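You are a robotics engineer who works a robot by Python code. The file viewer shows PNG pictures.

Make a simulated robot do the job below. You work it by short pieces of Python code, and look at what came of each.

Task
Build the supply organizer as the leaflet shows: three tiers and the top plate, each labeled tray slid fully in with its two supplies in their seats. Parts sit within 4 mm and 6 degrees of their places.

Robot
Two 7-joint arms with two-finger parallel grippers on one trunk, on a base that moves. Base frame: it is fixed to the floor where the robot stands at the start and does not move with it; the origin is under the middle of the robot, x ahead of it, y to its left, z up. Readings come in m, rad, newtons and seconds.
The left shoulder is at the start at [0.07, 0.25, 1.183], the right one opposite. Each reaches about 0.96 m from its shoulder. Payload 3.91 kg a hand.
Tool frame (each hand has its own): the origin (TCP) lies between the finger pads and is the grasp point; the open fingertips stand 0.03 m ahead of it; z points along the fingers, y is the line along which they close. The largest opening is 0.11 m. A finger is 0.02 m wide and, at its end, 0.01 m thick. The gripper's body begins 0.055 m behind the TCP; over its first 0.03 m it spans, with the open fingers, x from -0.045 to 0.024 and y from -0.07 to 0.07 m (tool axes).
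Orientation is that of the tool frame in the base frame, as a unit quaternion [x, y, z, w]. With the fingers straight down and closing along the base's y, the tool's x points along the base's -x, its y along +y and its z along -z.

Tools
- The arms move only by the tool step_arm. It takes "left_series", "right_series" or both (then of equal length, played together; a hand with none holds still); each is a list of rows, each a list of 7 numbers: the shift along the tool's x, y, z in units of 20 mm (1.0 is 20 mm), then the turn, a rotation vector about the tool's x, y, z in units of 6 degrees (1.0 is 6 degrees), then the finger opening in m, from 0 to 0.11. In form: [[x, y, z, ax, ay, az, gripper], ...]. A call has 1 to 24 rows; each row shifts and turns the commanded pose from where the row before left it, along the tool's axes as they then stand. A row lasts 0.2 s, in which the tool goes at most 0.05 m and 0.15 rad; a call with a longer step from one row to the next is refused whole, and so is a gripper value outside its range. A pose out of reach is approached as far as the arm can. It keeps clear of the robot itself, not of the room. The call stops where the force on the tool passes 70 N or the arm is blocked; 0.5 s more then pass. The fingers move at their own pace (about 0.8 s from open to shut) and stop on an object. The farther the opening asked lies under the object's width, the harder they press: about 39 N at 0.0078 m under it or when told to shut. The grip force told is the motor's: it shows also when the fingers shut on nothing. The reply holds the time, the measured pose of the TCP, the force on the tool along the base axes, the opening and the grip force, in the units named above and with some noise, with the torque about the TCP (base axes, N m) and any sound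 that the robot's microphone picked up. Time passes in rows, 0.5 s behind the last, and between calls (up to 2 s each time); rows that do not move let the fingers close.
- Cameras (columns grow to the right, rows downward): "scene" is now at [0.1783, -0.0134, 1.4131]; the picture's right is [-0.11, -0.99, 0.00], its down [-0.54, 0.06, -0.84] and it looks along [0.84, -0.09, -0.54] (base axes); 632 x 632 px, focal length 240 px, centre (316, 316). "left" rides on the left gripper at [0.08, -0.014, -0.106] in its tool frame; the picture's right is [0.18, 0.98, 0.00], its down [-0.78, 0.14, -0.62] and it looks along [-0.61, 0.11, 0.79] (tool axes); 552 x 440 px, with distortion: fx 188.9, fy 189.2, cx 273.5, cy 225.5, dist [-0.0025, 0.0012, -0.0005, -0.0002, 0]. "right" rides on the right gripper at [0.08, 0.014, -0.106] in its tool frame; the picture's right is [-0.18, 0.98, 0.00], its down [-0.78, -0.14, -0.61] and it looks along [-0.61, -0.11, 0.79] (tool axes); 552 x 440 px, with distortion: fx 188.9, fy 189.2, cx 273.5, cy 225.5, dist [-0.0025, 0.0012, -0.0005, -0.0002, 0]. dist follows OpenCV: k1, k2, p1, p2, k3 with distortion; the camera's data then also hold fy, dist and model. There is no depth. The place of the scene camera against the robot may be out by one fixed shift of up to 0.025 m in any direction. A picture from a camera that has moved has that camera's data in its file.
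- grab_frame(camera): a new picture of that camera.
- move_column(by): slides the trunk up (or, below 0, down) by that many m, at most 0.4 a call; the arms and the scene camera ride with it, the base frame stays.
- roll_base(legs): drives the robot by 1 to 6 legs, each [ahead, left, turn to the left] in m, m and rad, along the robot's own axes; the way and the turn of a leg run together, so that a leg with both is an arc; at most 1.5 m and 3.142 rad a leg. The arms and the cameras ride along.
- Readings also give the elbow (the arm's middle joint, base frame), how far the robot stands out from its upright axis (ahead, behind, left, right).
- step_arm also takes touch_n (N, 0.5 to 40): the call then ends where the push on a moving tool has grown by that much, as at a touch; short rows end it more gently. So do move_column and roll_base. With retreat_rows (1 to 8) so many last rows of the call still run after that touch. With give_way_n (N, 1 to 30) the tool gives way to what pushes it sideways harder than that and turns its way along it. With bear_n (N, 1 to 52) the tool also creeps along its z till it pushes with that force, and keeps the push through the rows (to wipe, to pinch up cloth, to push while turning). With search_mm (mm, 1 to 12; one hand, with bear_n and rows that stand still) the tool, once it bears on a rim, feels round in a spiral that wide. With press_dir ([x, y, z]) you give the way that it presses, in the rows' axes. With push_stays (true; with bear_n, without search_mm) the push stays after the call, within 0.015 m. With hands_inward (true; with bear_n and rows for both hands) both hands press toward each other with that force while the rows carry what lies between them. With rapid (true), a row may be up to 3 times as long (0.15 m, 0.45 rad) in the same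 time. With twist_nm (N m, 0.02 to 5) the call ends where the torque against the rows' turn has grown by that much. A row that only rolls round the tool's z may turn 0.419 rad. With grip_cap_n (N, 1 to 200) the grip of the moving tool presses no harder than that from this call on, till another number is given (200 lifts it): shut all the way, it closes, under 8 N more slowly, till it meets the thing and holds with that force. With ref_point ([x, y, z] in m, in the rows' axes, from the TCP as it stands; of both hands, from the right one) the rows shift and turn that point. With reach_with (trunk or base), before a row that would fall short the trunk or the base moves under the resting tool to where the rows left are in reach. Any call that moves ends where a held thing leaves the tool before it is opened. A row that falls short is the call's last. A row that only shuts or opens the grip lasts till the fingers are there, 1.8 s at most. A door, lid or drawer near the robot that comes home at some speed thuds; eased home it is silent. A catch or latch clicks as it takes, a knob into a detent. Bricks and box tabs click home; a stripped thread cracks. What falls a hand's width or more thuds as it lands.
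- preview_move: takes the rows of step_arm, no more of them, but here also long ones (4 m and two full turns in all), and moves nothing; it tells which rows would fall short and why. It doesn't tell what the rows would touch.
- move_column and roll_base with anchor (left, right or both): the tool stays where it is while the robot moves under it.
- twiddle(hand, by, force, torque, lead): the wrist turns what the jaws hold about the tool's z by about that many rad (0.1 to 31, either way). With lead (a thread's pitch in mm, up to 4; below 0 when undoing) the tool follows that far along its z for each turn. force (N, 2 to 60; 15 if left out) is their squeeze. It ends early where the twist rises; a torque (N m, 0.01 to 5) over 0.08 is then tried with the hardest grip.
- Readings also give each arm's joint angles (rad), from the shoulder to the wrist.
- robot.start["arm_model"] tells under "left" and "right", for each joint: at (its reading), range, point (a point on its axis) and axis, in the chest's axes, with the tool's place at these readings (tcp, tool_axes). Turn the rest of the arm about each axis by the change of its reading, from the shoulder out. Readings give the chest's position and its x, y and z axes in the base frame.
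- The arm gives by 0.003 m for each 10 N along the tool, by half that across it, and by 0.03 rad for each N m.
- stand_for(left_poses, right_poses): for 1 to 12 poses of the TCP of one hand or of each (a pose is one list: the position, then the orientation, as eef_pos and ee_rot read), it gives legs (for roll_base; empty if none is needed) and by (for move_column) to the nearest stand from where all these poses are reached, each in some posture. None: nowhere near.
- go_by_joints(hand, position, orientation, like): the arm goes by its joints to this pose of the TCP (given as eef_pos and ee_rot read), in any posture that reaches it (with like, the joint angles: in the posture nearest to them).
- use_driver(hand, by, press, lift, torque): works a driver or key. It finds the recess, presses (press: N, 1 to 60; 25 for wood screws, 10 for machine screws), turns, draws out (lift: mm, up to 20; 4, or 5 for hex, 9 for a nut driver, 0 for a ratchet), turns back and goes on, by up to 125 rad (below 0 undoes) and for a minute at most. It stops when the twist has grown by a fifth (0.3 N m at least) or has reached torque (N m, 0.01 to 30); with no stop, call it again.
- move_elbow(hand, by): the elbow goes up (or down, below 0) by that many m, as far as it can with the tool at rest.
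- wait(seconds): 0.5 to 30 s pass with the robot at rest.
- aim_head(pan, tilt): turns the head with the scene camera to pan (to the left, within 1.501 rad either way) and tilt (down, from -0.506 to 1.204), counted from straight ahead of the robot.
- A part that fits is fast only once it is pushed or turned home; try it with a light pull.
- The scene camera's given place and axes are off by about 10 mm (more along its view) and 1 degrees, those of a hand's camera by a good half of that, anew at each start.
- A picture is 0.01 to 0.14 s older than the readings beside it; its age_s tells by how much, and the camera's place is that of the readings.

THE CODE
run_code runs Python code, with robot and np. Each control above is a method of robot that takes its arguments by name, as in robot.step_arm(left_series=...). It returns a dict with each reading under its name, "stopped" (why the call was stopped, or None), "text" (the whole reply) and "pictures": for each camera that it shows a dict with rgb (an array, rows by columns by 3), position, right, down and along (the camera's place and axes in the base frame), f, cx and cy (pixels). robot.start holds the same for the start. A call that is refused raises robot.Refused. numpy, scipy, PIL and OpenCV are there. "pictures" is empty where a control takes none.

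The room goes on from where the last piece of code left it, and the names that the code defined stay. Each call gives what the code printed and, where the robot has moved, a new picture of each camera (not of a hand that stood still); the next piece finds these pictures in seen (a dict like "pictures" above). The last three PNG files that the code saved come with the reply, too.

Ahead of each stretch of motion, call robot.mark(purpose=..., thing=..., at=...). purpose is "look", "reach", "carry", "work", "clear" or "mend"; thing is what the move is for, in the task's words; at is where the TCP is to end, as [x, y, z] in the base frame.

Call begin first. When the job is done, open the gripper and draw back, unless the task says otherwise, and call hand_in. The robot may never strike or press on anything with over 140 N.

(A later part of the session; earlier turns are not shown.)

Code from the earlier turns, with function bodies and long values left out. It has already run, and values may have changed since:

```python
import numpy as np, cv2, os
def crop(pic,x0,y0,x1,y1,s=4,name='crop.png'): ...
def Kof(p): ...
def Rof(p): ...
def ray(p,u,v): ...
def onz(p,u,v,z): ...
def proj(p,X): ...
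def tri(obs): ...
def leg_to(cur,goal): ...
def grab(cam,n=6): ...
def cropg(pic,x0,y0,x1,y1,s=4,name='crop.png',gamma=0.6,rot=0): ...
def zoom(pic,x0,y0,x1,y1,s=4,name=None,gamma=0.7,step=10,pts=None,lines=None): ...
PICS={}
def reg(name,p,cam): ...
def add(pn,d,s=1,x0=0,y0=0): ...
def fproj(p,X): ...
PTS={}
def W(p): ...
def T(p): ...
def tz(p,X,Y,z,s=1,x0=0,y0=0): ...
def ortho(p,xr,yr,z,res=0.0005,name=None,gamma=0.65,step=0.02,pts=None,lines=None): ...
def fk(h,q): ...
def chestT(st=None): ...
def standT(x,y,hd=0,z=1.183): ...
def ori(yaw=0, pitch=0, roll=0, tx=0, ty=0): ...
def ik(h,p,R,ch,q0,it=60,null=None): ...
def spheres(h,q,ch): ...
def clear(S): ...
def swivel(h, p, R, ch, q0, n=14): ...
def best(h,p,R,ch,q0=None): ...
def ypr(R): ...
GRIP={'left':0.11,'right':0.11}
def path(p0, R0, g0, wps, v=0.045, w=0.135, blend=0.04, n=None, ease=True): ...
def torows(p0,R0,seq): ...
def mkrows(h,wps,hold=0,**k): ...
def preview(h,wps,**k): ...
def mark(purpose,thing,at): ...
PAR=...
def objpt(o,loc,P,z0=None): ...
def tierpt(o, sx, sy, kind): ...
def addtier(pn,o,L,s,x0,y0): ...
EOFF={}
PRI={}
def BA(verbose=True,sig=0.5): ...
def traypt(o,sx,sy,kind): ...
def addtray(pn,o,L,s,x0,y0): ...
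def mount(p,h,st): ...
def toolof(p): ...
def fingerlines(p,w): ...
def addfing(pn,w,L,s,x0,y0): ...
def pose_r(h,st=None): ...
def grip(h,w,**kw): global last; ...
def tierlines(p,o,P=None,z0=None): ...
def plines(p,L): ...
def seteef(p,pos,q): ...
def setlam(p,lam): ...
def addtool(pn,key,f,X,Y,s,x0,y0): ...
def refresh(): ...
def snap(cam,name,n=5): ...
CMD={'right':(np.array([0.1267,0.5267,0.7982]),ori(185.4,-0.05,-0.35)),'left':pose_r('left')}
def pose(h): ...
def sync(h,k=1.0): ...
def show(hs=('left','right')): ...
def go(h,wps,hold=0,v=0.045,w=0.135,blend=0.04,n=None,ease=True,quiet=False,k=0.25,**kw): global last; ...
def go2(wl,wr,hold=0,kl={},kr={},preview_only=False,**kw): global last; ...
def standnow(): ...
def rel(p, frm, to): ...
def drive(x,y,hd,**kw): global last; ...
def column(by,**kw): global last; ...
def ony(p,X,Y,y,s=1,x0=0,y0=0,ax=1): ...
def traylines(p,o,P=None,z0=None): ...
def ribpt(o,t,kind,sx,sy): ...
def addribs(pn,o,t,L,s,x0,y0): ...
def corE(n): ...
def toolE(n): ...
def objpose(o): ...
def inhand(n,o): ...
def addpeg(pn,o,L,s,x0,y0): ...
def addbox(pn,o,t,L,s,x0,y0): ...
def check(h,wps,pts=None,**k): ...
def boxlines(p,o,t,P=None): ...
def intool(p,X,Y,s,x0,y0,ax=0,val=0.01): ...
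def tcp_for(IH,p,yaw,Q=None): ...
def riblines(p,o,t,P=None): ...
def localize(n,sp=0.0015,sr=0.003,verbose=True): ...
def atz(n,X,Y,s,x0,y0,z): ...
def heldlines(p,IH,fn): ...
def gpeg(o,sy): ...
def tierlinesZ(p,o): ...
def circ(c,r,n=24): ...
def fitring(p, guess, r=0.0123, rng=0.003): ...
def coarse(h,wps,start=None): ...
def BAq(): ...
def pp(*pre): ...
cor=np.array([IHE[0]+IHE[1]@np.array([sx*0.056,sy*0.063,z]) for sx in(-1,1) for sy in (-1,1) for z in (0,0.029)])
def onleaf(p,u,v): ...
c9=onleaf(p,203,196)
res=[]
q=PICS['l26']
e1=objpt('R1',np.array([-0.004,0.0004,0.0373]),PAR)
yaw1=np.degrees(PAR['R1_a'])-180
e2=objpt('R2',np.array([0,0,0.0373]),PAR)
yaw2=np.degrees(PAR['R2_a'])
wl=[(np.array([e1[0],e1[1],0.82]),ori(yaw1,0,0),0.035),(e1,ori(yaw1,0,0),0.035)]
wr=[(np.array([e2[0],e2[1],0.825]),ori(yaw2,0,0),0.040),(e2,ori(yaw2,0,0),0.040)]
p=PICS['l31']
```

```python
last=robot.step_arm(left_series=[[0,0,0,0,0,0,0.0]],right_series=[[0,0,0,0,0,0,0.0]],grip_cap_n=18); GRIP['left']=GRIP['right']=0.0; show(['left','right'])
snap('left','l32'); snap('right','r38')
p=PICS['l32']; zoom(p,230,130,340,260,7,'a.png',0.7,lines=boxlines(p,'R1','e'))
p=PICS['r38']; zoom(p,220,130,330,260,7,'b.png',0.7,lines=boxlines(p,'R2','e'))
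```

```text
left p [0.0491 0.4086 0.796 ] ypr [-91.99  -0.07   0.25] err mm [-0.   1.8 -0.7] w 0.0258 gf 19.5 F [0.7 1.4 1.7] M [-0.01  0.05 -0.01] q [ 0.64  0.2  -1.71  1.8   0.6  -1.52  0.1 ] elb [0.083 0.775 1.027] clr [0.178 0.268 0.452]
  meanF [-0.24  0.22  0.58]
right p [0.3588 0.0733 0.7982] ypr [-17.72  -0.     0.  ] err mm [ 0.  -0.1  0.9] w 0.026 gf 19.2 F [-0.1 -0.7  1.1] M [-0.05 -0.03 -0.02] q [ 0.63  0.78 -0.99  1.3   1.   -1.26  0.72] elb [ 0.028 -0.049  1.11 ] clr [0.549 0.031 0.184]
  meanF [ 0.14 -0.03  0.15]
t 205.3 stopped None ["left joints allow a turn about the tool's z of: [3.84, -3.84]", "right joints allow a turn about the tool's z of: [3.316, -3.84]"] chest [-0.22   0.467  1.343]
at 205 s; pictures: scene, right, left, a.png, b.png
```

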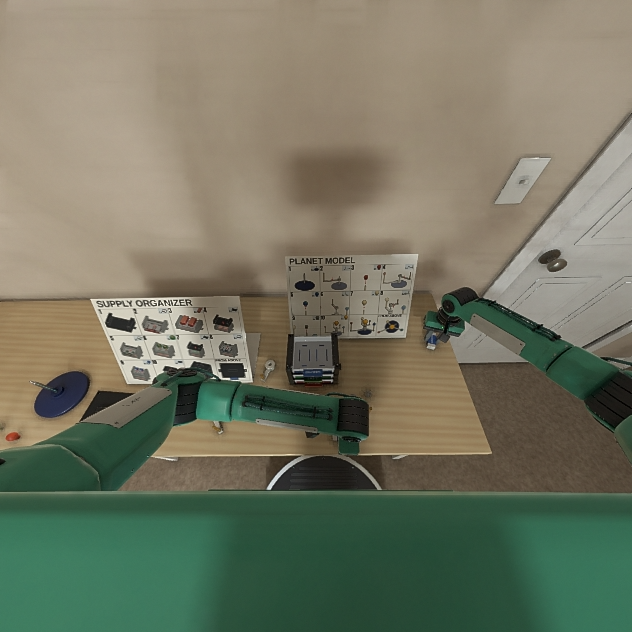

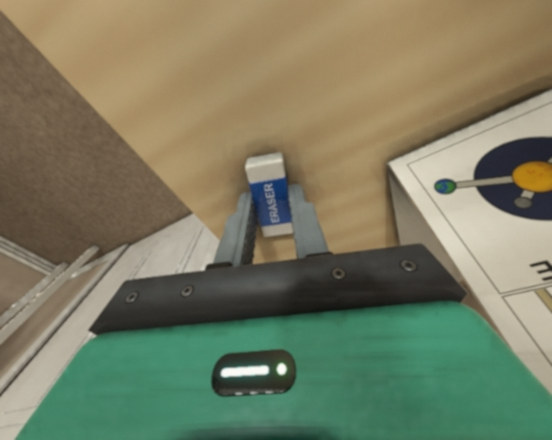

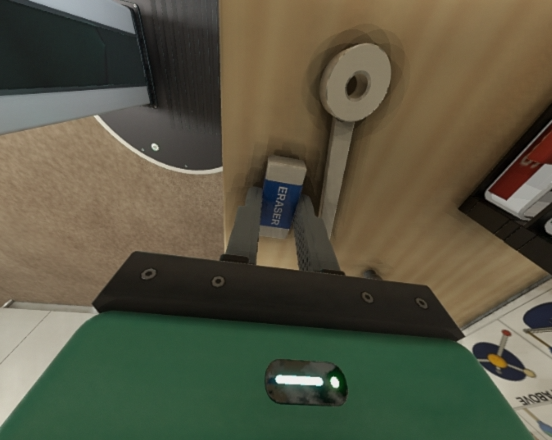

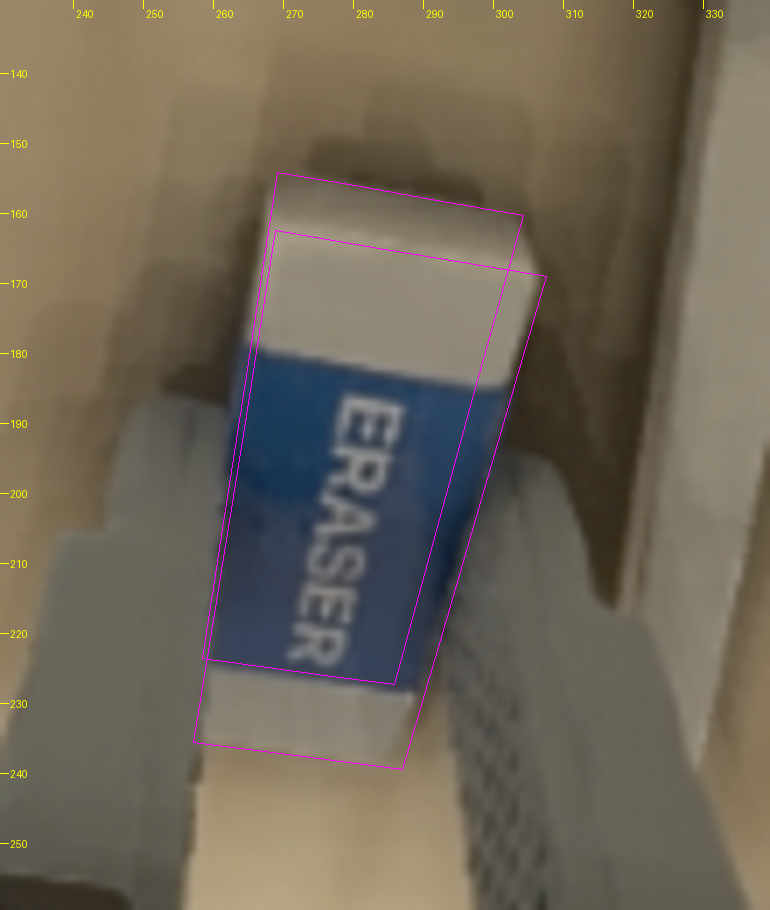

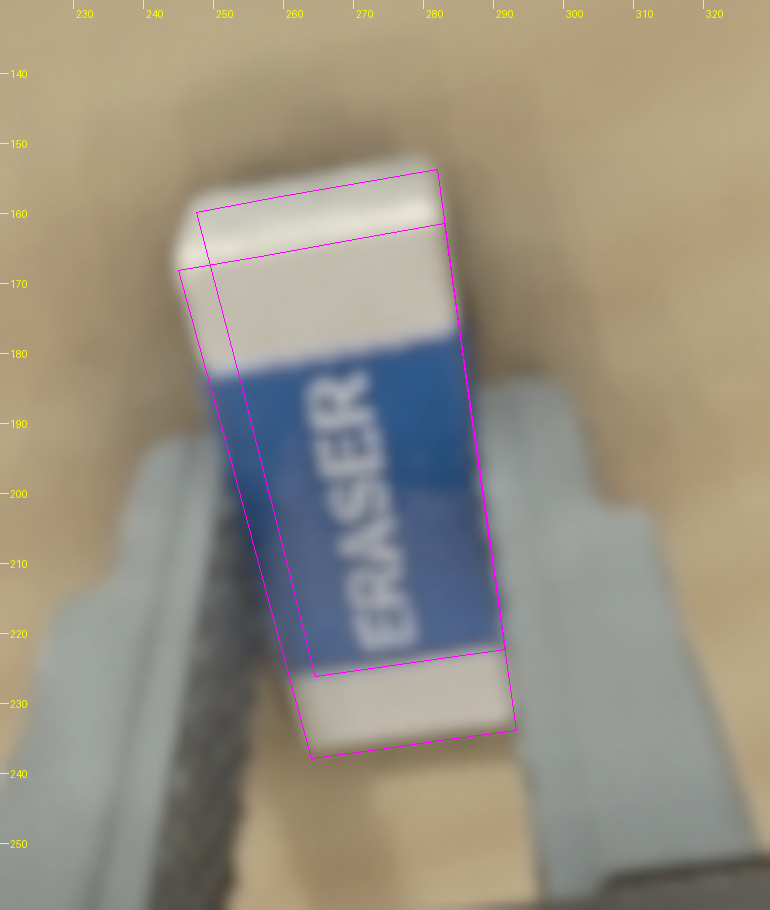

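```python
PAR.update({'vL':0.039,'vW':0.0262,'vH':0.017})
for k in 'xya': PAR['R1b_'+k]=PAR['R1_'+k]; PAR['R2b_'+k]=PAR['R2_'+k]
addbox('l32','R1b','v',[(1,1,1,236,343),(1,-1,1,512,388),(-1,-1,1,420,693),(-1,1,1,204,667)],7,230,130)
addbox('r38','R2b','v',[(-1,-1,1,200,378),(-1,1,1,464,331),(1,1,1,505,648),(1,-1,1,286,677)],7,220,130)
PRI['vH']=(lambda P:P['vH']-P['eH']-0.0003,0.0002)
BAq(); pp('R1','R2','vL','vW','vH','zt')
IH1=inhand('l32','R1b'); IH2=inhand('r38','R2b'); print(IH1,IH2)
# tray after release, from the scene picture
ps=PICS['s12']
for k,v in zip('xyaz',(0.2645,0.4965,0.0,0.8442)): PAR['E4_'+k]=v
zoom(ps,275,320,355,395,12,'c.png',0.6,lines=riblines(ps,'E4','e')+tierlines(ps,'T3'))
zE=0.8442+0.0025
s1=np.array([0.2645,0.4965+0.0269,zE]); s2=np.array([0.2645,0.4965-0.0269,zE])
t1,R1_=tcp_for(IH1,s1,180.0); t2_,R2_=tcp_for(IH2,s2,0.0); print(t1,R1_,t2_,R2_)
pl,_=CMD['left']; pr,_=CMD['right']
wl=[(np.array([pl[0],pl[1]+0.003,0.87]),None,None),(np.array([0.075,0.47,0.93]),ori(-70,0,0),None),(np.array([0.2,0.52,0.94]),ori(-20,0,0),None),(np.array([t1[0],t1[1],0.935]),R1_,None),(t1+[0,0,0.02],R1_,None)]
check('left',wl,blend=0.02); coarse('left',wl+[(t1,R1_,None)])
```

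```text
{'zt': 0.7597, 'R2_x': 0.3587, 'R2_y': 0.0732, 'R2_a': -0.3152, 'R1_x': 0.0497, 'R1_y': 0.4104, 'R1_a': 1.5407, 'vL': 0.0393, 'vW': 0.0266, 'vH': 0.0169, 'R1b_x': 0.0488, 'R2b_x': 0.3576, 'R1b_y': 0.4109, 'R2b_y': 0.0734, 'R1b_a': 1.5521, 'R2b_a': -0.3145}
(array([ 0.0025, -0.0002,  0.0364]), array([[ 0.9999, -0.0156,  0.0012],
       [-0.0156, -0.9999,  0.0045],
       [ 0.0011, -0.0045, -1.    ]])) (array([ 0.0009, -0.0006,  0.0385]), array([[-1.    , -0.0045, -0.0013],
       [-0.0045,  1.    , -0.0002],
       [ 0.0013, -0.0002, -1.    ]]))
[0.267  0.5234 0.8831] [[-0.9999  0.0156 -0.0011]
 [ 0.0156  0.9999  0.0045]
 [ 0.0012  0.0045 -1.    ]] [0.2654 0.4702 0.8852] [[-1.     -0.0045  0.0013]
 [-0.0045  1.     -0.0002]
 [-0.0013 -0.0002 -1.    ]]
16 rows; min clr [0.1   0.141 0.27 ] at [15 15 15] ik True q [ 0.64  0.36 -1.06  1.74  0.73 -1.75  1.07]
every row is in reach
at 205 s; pictures: scene, c.png
```

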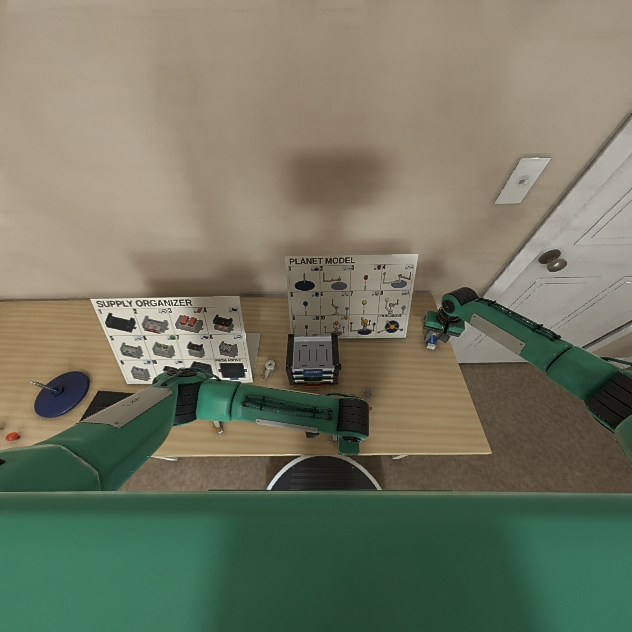

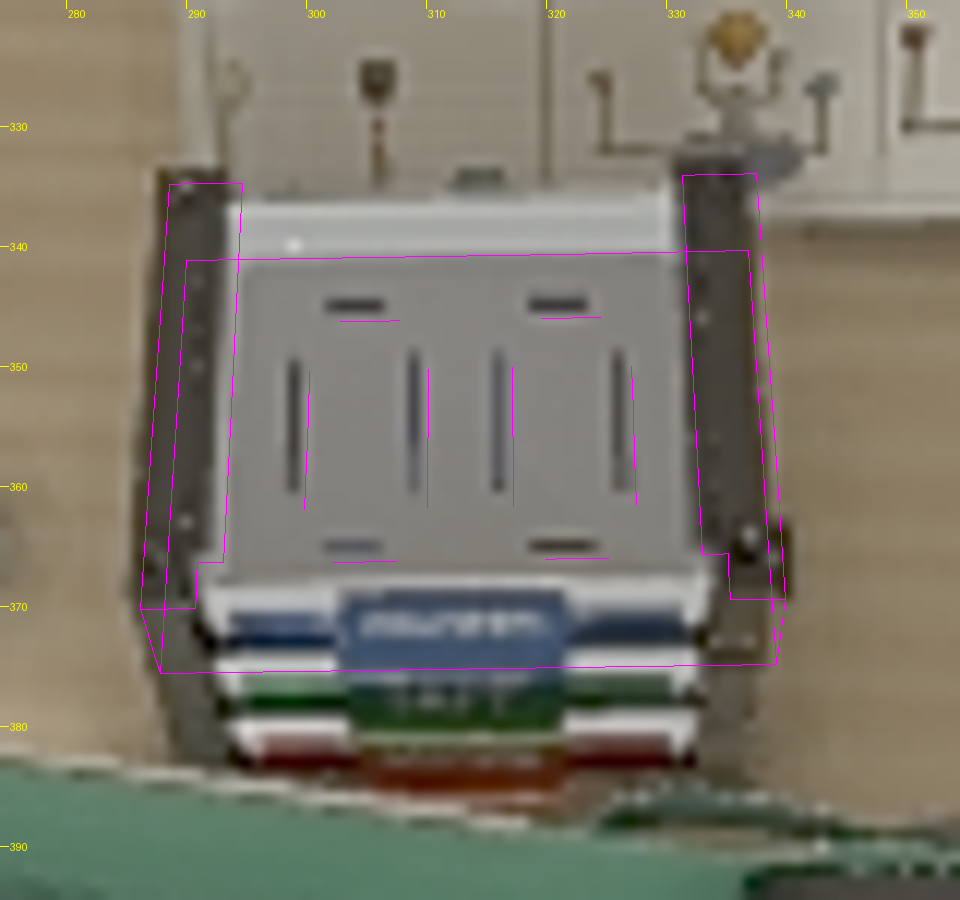

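```python
mark('carry','eraser 1',t1)
wl=[(np.array([pl[0],pl[1]+0.003,0.87]),None,None),(np.array([0.075,0.47,0.935]),ori(-70,0,0),None),(np.array([0.19,0.515,0.945]),ori(-20,0,0),None),(np.array([t1[0],t1[1],0.938]),R1_,None),(t1+[0,0,0.018],R1_,None)]
r=go('left',wl,hold=2,blend=0.02)
snap('left','l33'); p=PICS['l33']
zoom(p,190,70,450,280,4,'a.png',0.7,lines=riblines(p,'E4','e')+heldlines(p,IH1,lambda p,o,P:boxlines(p,o,'v',P))+tierlines(p,'T3'))
zoom(p,190,70,450,280,4,'b.png',0.7)
```

```text
left p [0.2666 0.5234 0.9001] ypr [-1.15 -0.1   0.35] err mm [-0.4 -0.  -1. ] w 0.0258 gf 19.3 F [-0.2 -0.1 -0.3] M [-0.01  0.01 -0.02] q [ 0.68  0.39 -1.13  1.76  0.77 -1.72  1.11] elb [0.093 0.85  1.053] clr [0.102 0.162 0.274]
  meanF [ 0.29 -0.18 -0.76]
t 209.1 stopped None ["left joints allow a turn about the tool's z of: [4.363, -2.618]"] chest [-0.218  0.467  1.342]
at 209 s; pictures: scene, left, a.png, b.png
```

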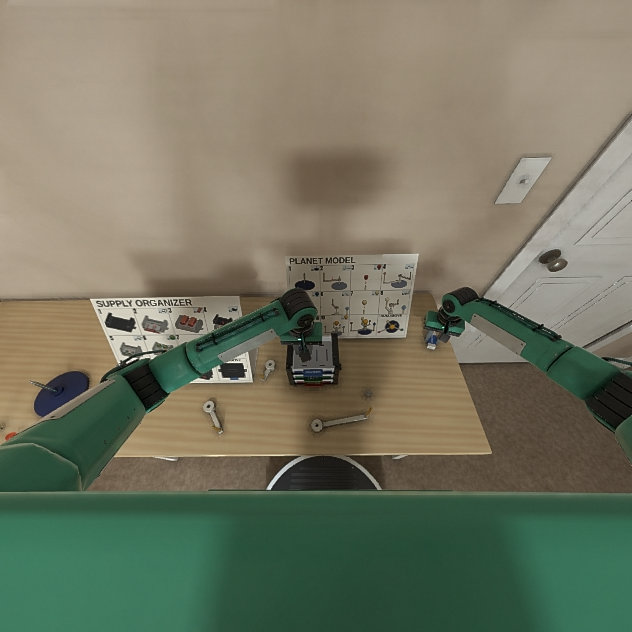

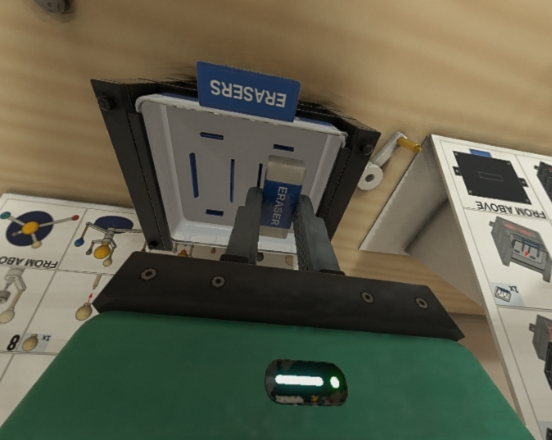

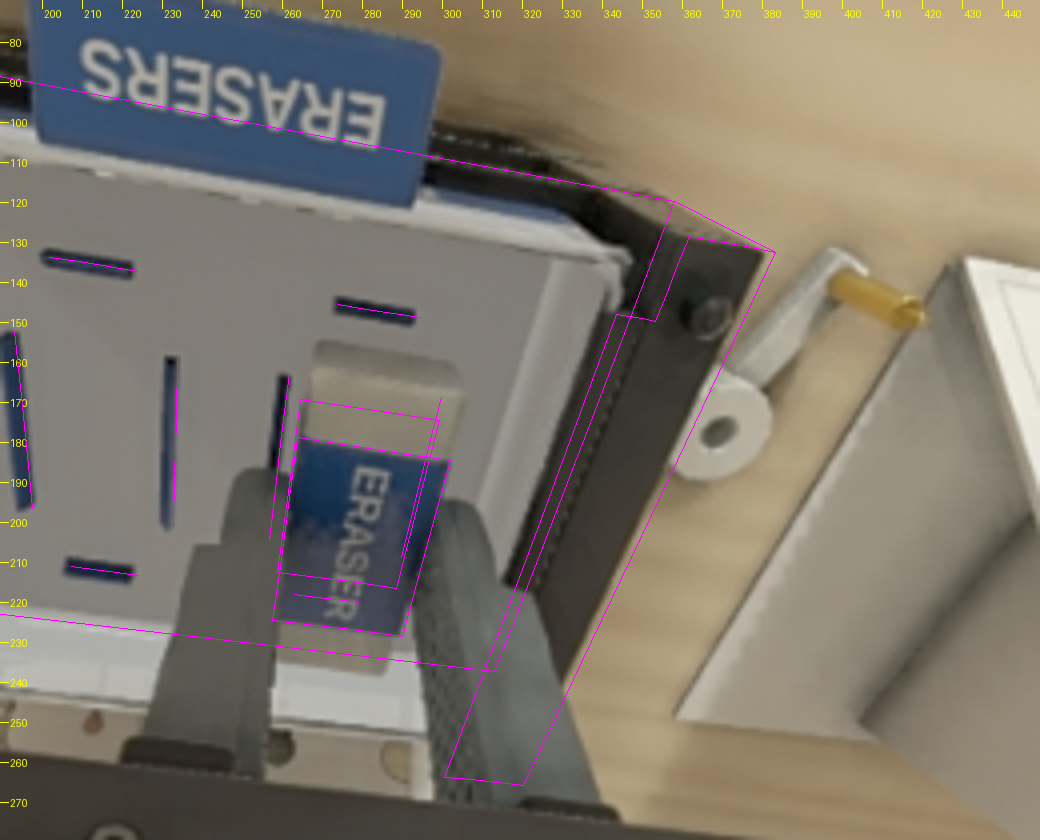

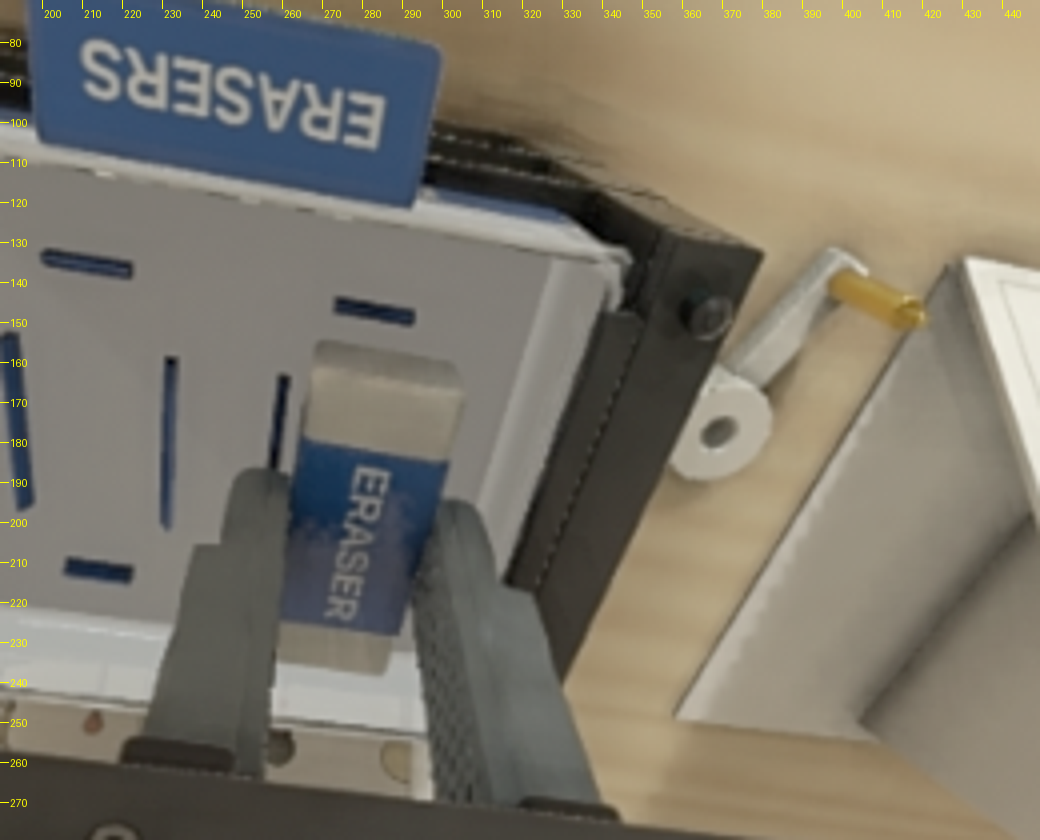

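```python
addribs('l33','E4','e',[('e',-1,-1,87,263),('e',1,-1,98,570),('o',-1,-1,8,332),('o',1,-1,26,511),('i',-1,-1,171,356),('i',1,-1,167,529),('e',-1,1,374,311),('i',-1,1,284,374)],4,190,70)
for k in 'xyaz': PAR['T3c_'+k]=PAR['T3_'+k]
addtier('l33','T3c',[(-1,1,'to',765,252),(-1,1,'ti',665,235)],4,190,70)
addpeg('l33','T3c',[(-1,1,712,318)],4,190,70)
zoom(p,80,65,190,265,5,'a.png',0.5)
```

```text
at 209 s; pictures: a.png
```

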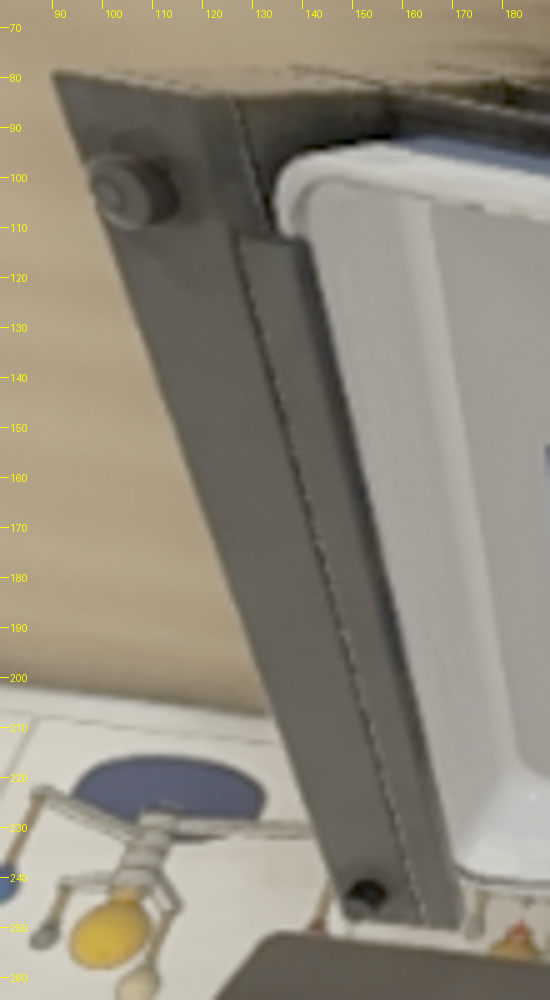

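```python
addtier('l33','T3c',[(-1,-1,'to',50,70),(-1,-1,'ti',197,93),(1,-1,'to',343,922)],5,80,65)
addpeg('l33','T3c',[(-1,-1,111,194),(1,-1,354,906)],5,80,65)
PRI['T3cz']=(lambda P:P['T3c_z']-P['T2_z']-P['tH'],0.0003)
PRI['E4z']=(lambda P:P['E4_z']-P['T3c_z']-P['tf'],0.0003)
BAq(); pp('E4','T3c','zt'); print(EOFF['l33'])
t,R=toolof(p); print('eraser now',t+R@IH1[0], np.degrees(np.arctan2((R@IH1[1])[1,0],(R@IH1[1])[0,0])))
s1=objpt('E4',np.array([0,0.0269,0.0025]),PAR); print(s1)
t1,R1_=tcp_for(IH1,s1,180.0+np.degrees(PAR['E4_a'])); print(t1,CMD['left'][0])
```

```text
{'zt': 0.7597, 'E4_x': 0.2648, 'E4_y': 0.4952, 'E4_a': -0.002, 'E4_z': 0.8441, 'T3c_x': 0.2638, 'T3c_y': 0.4958, 'T3c_a': -0.0028, 'T3c_z': 0.8413}
[ 0.      0.     -0.      0.0003  0.0001  0.    ]
eraser now [0.2636 0.5236 0.8638] 179.79181931745782
[0.2649 0.5221 0.8466]
[0.2674 0.5221 0.8831] [0.2669 0.5234 0.9009]
at 209 s; pictures: none, as the robot has not moved
```

```python
r=go('left',[(t1+[0.0002,0,0.009],R1_,None),(t1+[0.0002,0,-0.002],R1_,None)],hold=1,v=0.003,touch_n=4,blend=0.003)
snap('left','l34'); p=PICS['l34']
t,R=toolof(p); print('eraser now',t+R@IH1[0], np.degrees(np.arctan2((R@IH1[1])[1,0],(R@IH1[1])[0,0])))
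zoom(p,170,110,370,270,5,'a.png',0.7)
zoom(p,170,110,370,270,5,'b.png',0.7,lines=riblines(p,'E4','e')+heldlines(p,IH1,lambda p,o,P:boxlines(p,o,'v',P)))
```

```text
left p [0.2661 0.5241 0.8849] ypr [-1.15 -0.1   0.35] err mm [-1.5  1.9  3.8] w 0.0258 gf 18.9 F [0.3 0.4 0.6] M [0.01 0.01 0.  ] q [ 0.66  0.38 -1.14  1.73  0.75 -1.69  1.1 ] elb [0.087 0.849 1.05 ] clr [0.1   0.153 0.274]
t 211.3 stopped stopped in row 8 (left hand): the force on the tool changed by as much as was asked; the commanded pose now lies on the row's line, as far along as the tool got ["left joints allow a turn about the tool's z of: [4.538, -2.618]", "stopped in row 8 (left hand): the force on the tool changed by as much as was asked; the commanded pose now lies on the row's line, as far along as the tool got"] chest [-0.218  0.467  1.342]
eraser now [0.2641 0.5235 0.8487] 179.76011967534848
at 211 s; pictures: scene, left, a.png, b.png
```

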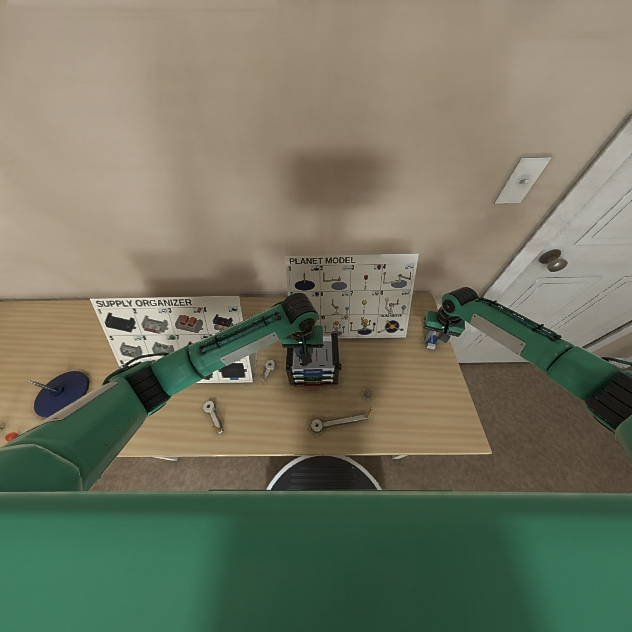

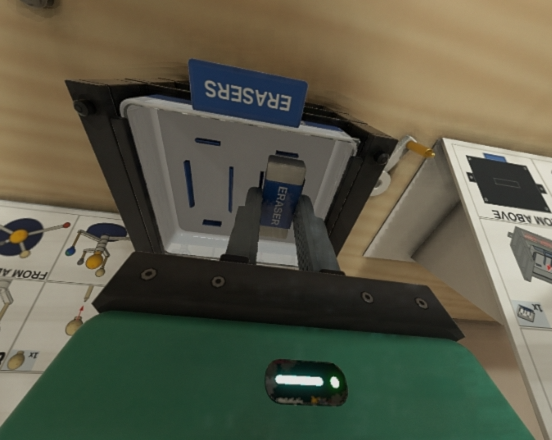

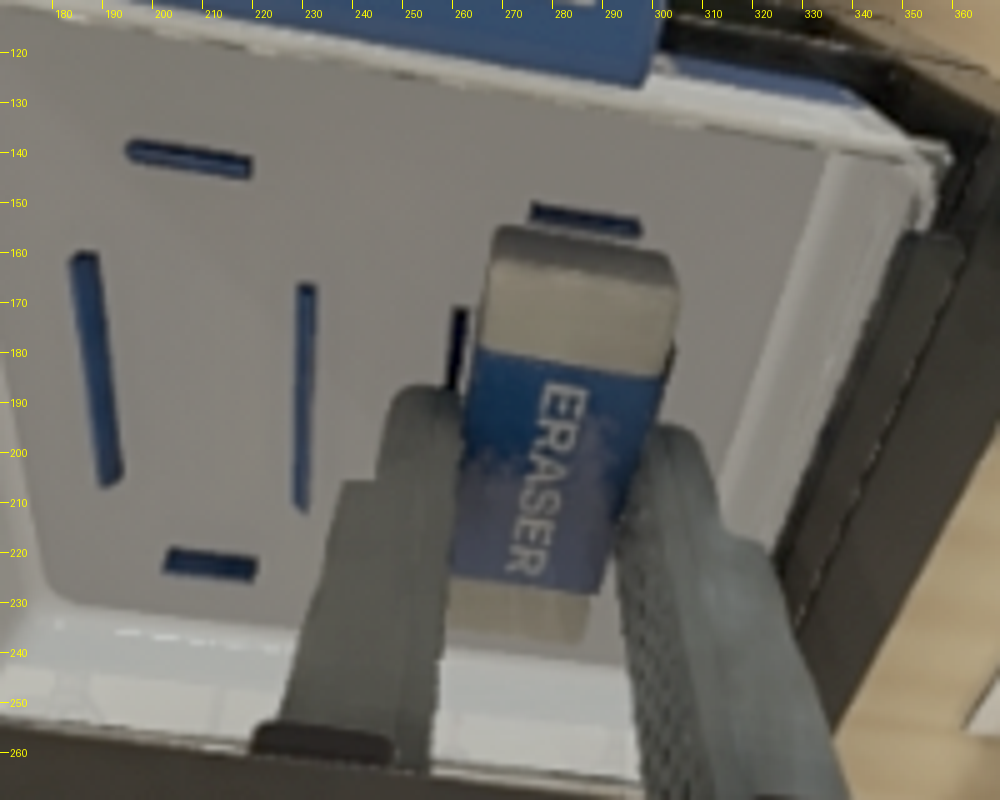

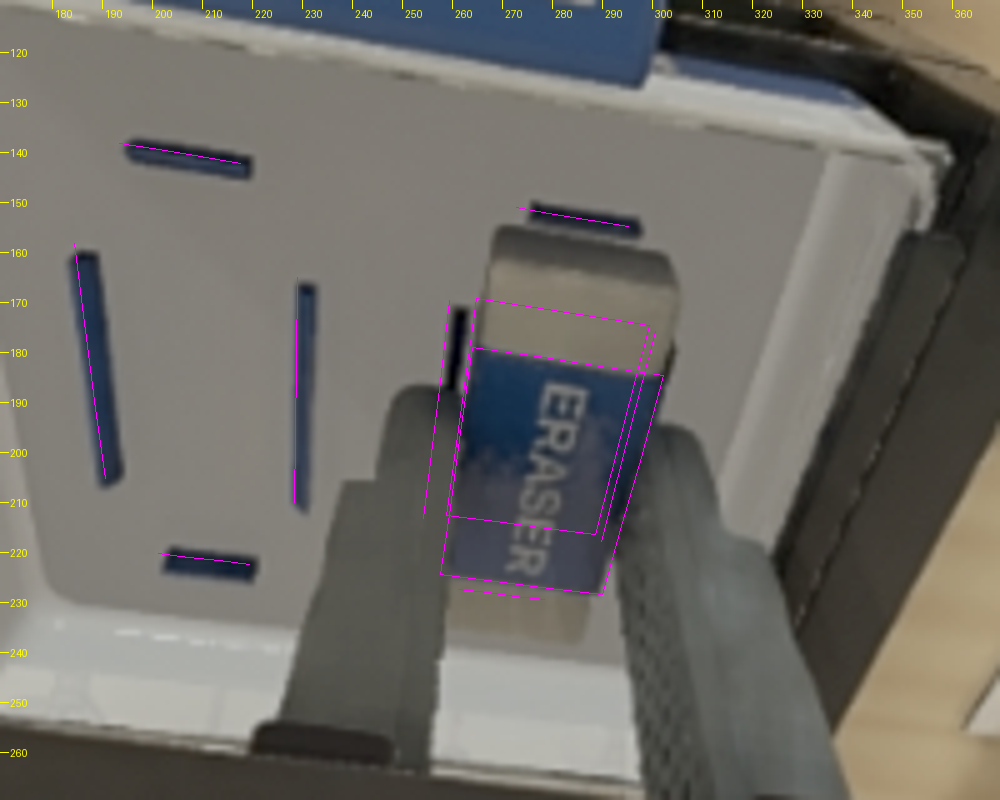

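```python
for k in 'xyaz': PAR['E5_'+k]=PAR['E4_'+k]
addribs('l34','E5','e',[('e',-1,-1,190,160),('e',1,-1,211,564),('o',-1,-1,85,252),('o',1,-1,111,487),('i',-1,-1,307,284),('i',1,-1,302,514),('e',-1,1,586,220),('i',-1,1,461,307)],5,170,110)
BAq(); pp('E4','E5','ribz'); print(EOFF['l34'])
t,R=toolof(p); print('eraser',t+R@IH1[0],'seat',objpt('E5',np.array([0,0.0269,0.0025]),PAR))
print(last['text'])
```

```text
{'ribz': 0.0052, 'E4_x': 0.2648, 'E4_y': 0.4952, 'E4_a': -0.0021, 'E4_z': 0.8441, 'E5_x': 0.2648, 'E5_y': 0.497, 'E5_a': -0.0002, 'E5_z': 0.846}
[-0.     -0.      0.      0.0001  0.      0.    ]
eraser [0.2641 0.5235 0.8487] seat [0.2648 0.5239 0.8485]
time: 211.3
left_eef_pos: [1.0565, 0.0714, 0.8849]
left_ee_rot: [0.564, 0.826, 0.003, 0.001]
left_ft_force: [0.5, -0.1, 0.6]
left_torque: [0.01, -0.01, 0.0]
left_width: 0.0258
left_grasp_force: 18.9
left_joint angles: [0.665, 0.379, -1.136, 1.73, 0.75, -1.686, 1.098]
left_elbow: [1.288, 0.3609, 1.0503]
right_eef_pos: [0.6756, -0.1866, 0.7982]
right_ee_rot: [0.677, 0.736, 0.001, 0.001]
right_ft_force: [-0.9, -0.1, 0.8]
right_torque: [-0.02, -0.02, -0.04]
right_width: 0.0256
right_grasp_force: 19.1
right_joint angles: [0.634, 0.777, -0.991, 1.304, 1.0, -1.267, 0.726]
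right_elbow: [0.4337, 0.0689, 1.1098]
left joints allow a turn about the tool's z of: [4.538, -2.618]
trunk travel left (down, up): [-0.778, 0.162]
robot x, y, heading: [0.8218, 0.5045, -1.183]
stands out: [0.636, 0.29, 0.457, 0.602]
chest position: [0.818, 0.4971, 1.342]
chest axes: [[0.3767, -0.9263, -0.0034], [0.9263, 0.3767, 0.001], [0.0004, -0.0035, 1.0]]
head pan, tilt: [0.002, 0.948]
stopped in row 8 (left hand): the force on the tool changed by as much as was asked; the commanded pose now lies on the row's line, as far along as the tool got
at 211 s; pictures: none, as the robot has not moved
```

```python
print({k:np.round(T(PTS[k]),4) for k in ('pNR','pNL','pFR','pFL') if k in PTS})
snap('scene','s13')
p=PICS['l24']; zoom(p,230,180,300,255,12,'a.png',0.45)
ps=PICS['s7']; zoom(ps,65,380,155,440,10,'b.png',0.45)
ps=PICS['s10']; zoom(ps,65,380,155,440,10,'c.png',0.45)
```

```text
{'pNR': array([0.0583, 1.056 , 0.7642]), 'pNL': array([0.0723, 1.2096, 0.7676]), 'pFR': array([0.1741, 1.0435, 0.7699]), 'pFL': array([0.1893, 1.2008, 0.7668])}
at 211 s; pictures: a.png, b.png, c.png
```

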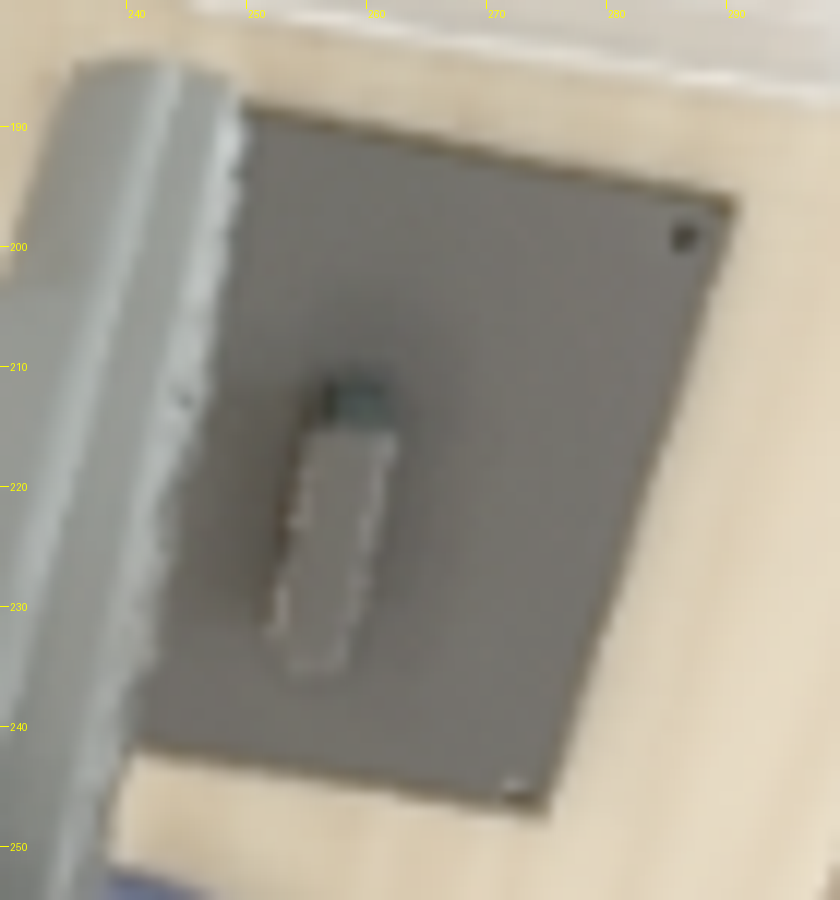

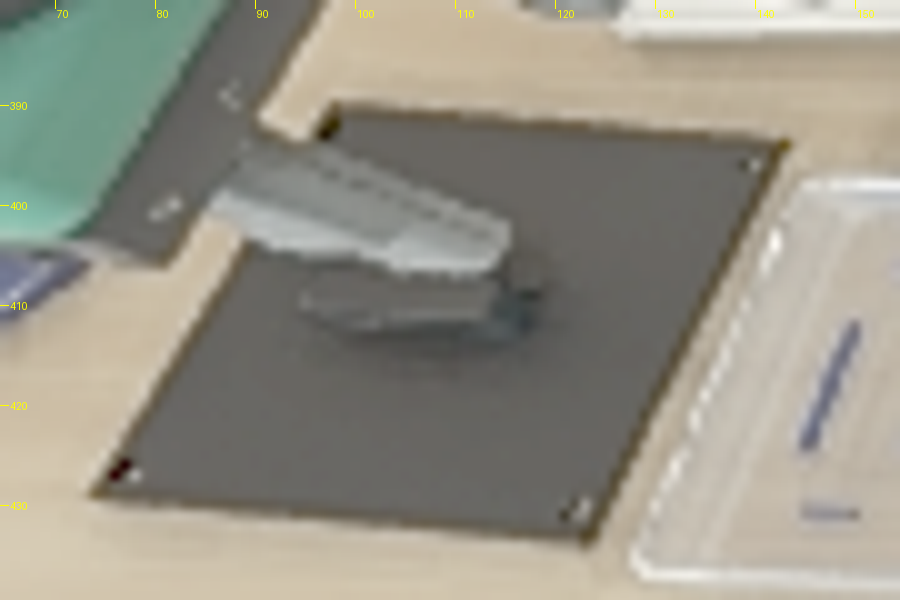

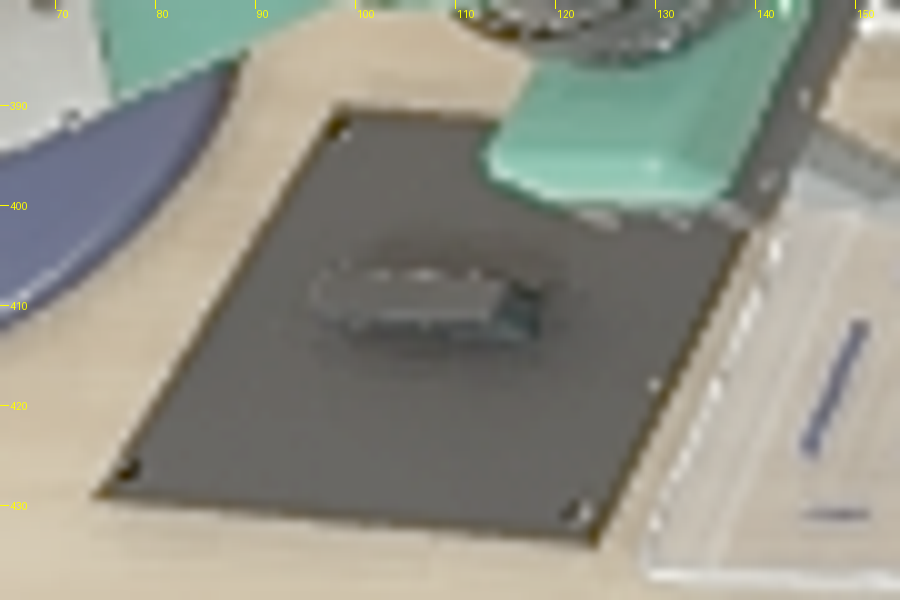

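```python
pl,Rl=CMD['left']; pr,Rr=CMD['right']
s2=np.array([0.2648,0.4693,0.8468]); t2_,R2_=tcp_for(IH2,s2,-0.1); print(t2_)
hp=np.array([0.1235,1.1275,0.85]); yawP=84.7
wl=[(np.array([pl[0],pl[1],0.935]),None,0.033),(np.array([0.17,0.66,0.95]),ori(15,0,0),0.036),(np.array([0.11,0.95,0.93]),ori(62,0,0),0.036),(hp+[0,-0.01,0.04],ori(yawP,0,0),0.036),(hp,ori(yawP,0,0),0.036)]
wr=[(np.array([pr[0]-0.003,pr[1],0.86]),None,None),(np.array([0.29,0.20,0.935]),ori(-10,0,0),None),(np.array([0.267,0.38,0.948]),R2_,None),(np.array([t2_[0],t2_[1],0.942]),R2_,None),(t2_+[0,0,0.018],R2_,None)]
check('left',wl,blend=0.02); check('right',wr,blend=0.02); coarse('left',wl+[(hp-[0,0,0.055],None,None)]); coarse('right',wr)
mark('clear','eraser 1',[pl[0],pl[1],0.935])
r=grip('left',0.033)
mark('carry','eraser 2 (right hand), while the left reaches for the top plate',t2_)
r=go2(wl,wr,hold=2,kl=dict(blend=0.02),kr=dict(blend=0.02))
snap('right','r39'); snap('left','l35'); snap('scene','s14')
p=PICS['r39']
zoom(p,190,70,450,280,4,'a.png',0.7,lines=riblines(p,'E4','e')+heldlines(p,IH2,lambda p,o,P:boxlines(p,o,'v',P))+tierlines(p,'T3c'))
zoom(p,190,70,450,280,4,'b.png',0.7)
```

```text
[0.2657 0.4699 0.8853]
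18 rows; min clr [0.075 0.143 0.271] at [17  0  0] ik True q [-0.09  1.51 -0.7   1.54  1.51 -0.78  1.5 ]
13 rows; min clr [0.151 0.037 0.181] at [12  0  0] ik True q [ 0.76  0.26 -1.23  1.66  0.8  -1.69  1.2 ]
every row is in reach
right hand would fall short: row 4, 5 (row 4: the arm would meet the other arm; short by 0.048 m and 0.0 rad; the last pose is in reach with the trunk moved by -0.25 m; with reach_with the robot looks for a place from which the rows are in reach)
left p [0.266  0.5243 0.8851] ypr [-1.15 -0.07  0.51] err mm [-0.1  0.3  0.2] w 0.0326 gf 0.1 F [ 0.4  0.2 -0.2] M [-0.01  0.   -0.02] q [ 0.66  0.38 -1.14  1.73  0.75 -1.69  1.1 ] elb [0.087 0.849 1.05 ] clr [0.1   0.154 0.274]
  meanF [ 0.13 -0.27  0.32]
t 211.9 stopped None ["left joints allow a turn about the tool's z of: [4.538, -2.618]"] chest [-0.218  0.467  1.342]
left p [0.124  1.1263 0.8474] ypr [84.75 -0.    0.  ] err mm [ 0.5 -1.2 -2.6] w 0.0356 gf 0.0 F [-0.4 -0.8  0.2] M [ 0.03 -0.    0.01] q [-0.08  1.52 -0.72  1.57  1.5  -0.76  1.53] elb [-0.14   1.119  1.306] clr [0.083 0.537 0.393]
  meanF [ 0.39 -0.18 -0.37]
right p [0.2654 0.471  0.902 ] ypr [ 0.09  0.22 -0.13] err mm [-0.2  1.1 -1.3] w 0.0256 gf 19.3 F [ 0.2 -0.1 -0.4] M [0.   0.03 0.03] q [ 0.76  0.27 -1.23  1.68  0.79 -1.69  1.21] elb [0.118 0.13  1.064] clr [0.15  0.165 0.276]
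  meanF [ 0.03 -0.02 -0.56]
t 216.8 stopped None ["left joints allow a turn about the tool's z of: [4.538, -1.396]", "right joints allow a turn about the tool's z of: [2.443, -4.538]"] chest [-0.219  0.472  1.341]
at 217 s; pictures: scene, right, left, a.png, b.png
```

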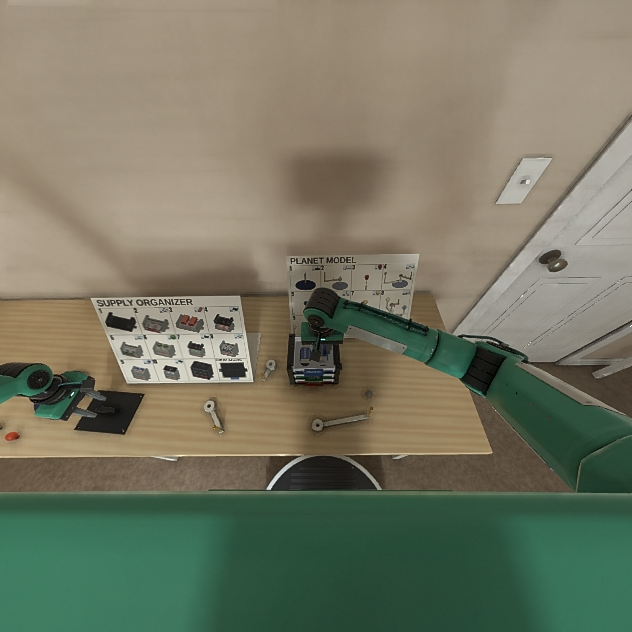

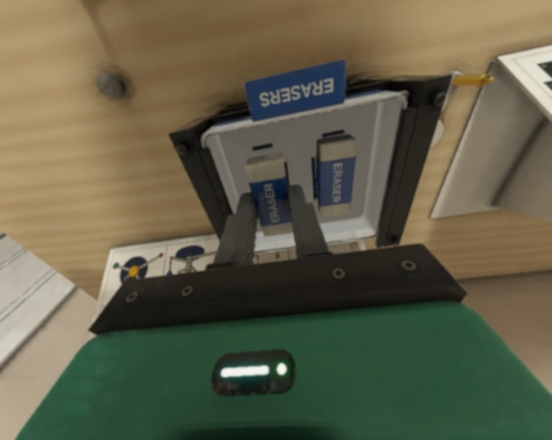

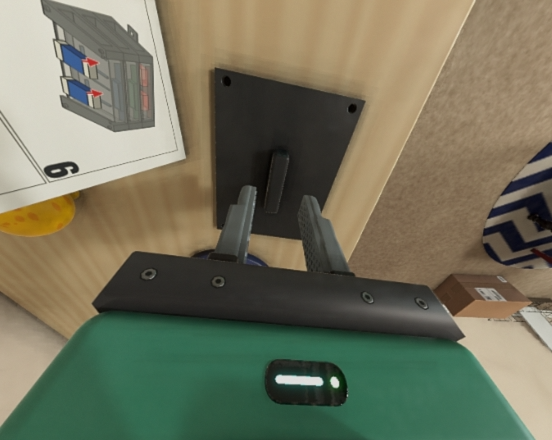

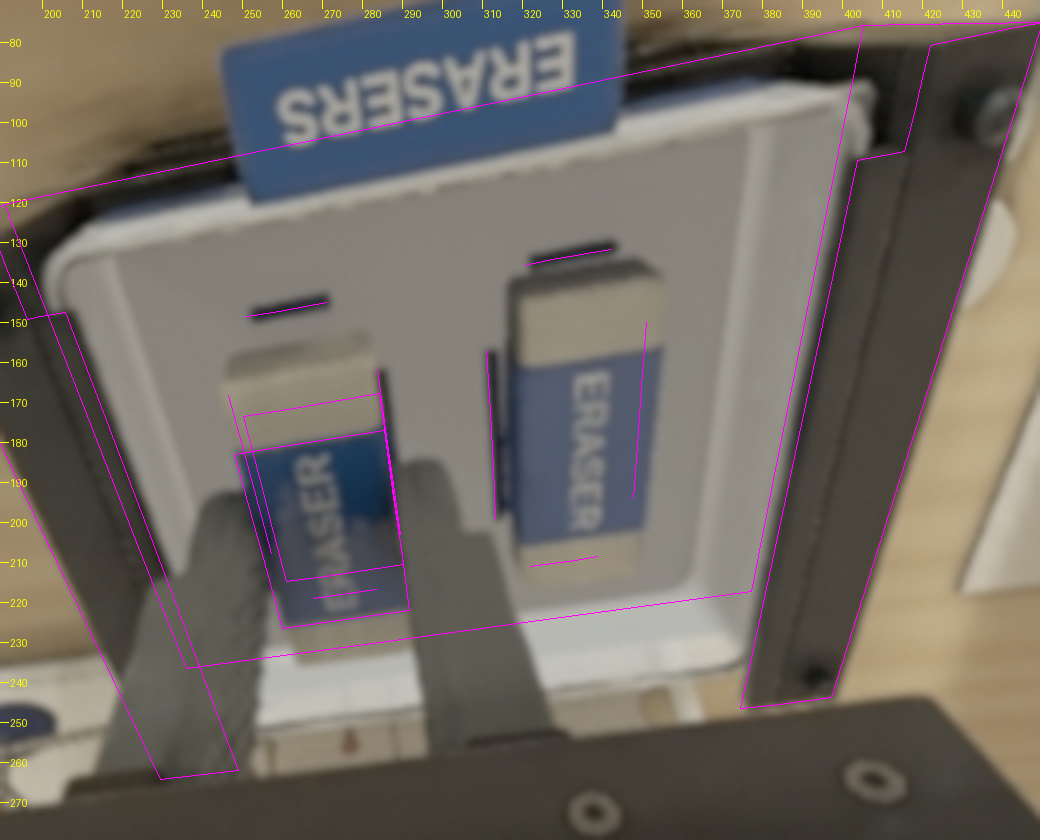

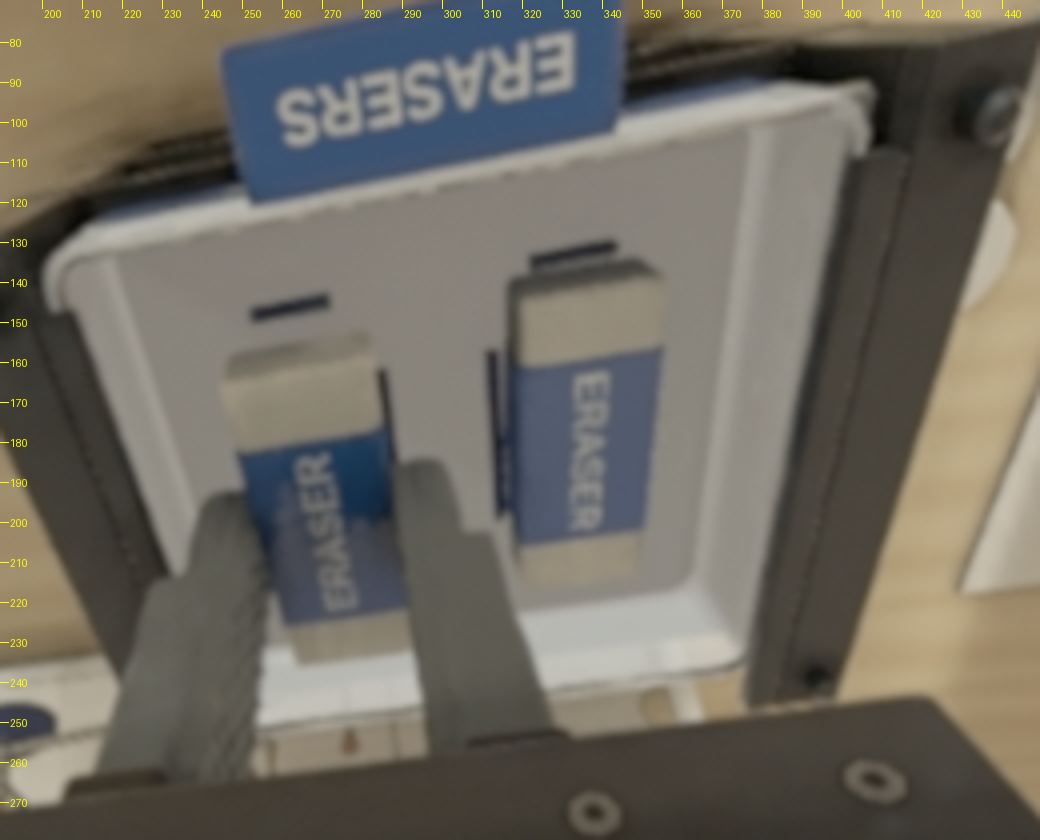

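```python
for k in 'xyaz': PAR['E6_'+k]=PAR['E4_'+k]; PAR['T3d_'+k]=PAR['T3c_'+k]
addribs('r39','E6','e',[('e',-1,-1,290,308),('e',-1,1,573,255),('i',-1,1,492,350),('i',1,1,501,515),('i',-1,-1,381,369)],4,190,70)
PAR.update(R1c_x=0.2645,R1c_y=0.523,R1c_a=0.0,R1c_z=0.847)
addbox('r39','R1c','v',[(-1,-1,1,516,368),(-1,1,1,664,346),(1,1,1,644,528),(1,-1,1,518,548)],4,190,70)
addtier('r39','T3d',[(-1,1,'ti',938,43),(1,1,'to',837,697)],4,190,70)
addpeg('r39','T3d',[(-1,1,1000,115),(1,1,824,683)],4,190,70)
zoom(p,160,115,230,185,10,'a.png',0.5)
PRI['E6z']=(lambda P:P['E6_z']-P['T3d_z']-P['tf'],0.0003)
BAq(); pp('E6','R1c','T3d')
t,R=toolof(p); print('eraser2',t+R@IH2[0],'seat2',objpt('E6',np.array([0,-0.0269,0.0025]),PAR),'seat1',objpt('E6',np.array([0,0.0269,0.0025]),PAR))
```

```text
{'E6_x': 0.2649, 'T3d_x': 0.2637, 'E6_y': 0.4963, 'T3d_y': 0.4968, 'E6_a': 0.0026, 'T3d_a': -0.0047, 'E6_z': 0.8434, 'T3d_z': 0.8406, 'R1c_x': 0.264, 'R1c_y': 0.5224, 'R1c_a': -0.0188, 'R1c_z': 0.847}
eraser2 [0.2642 0.4705 0.8634] seat2 [0.265  0.4694 0.8459] seat1 [0.2648 0.5232 0.8459]
at 217 s; pictures: a.png
```

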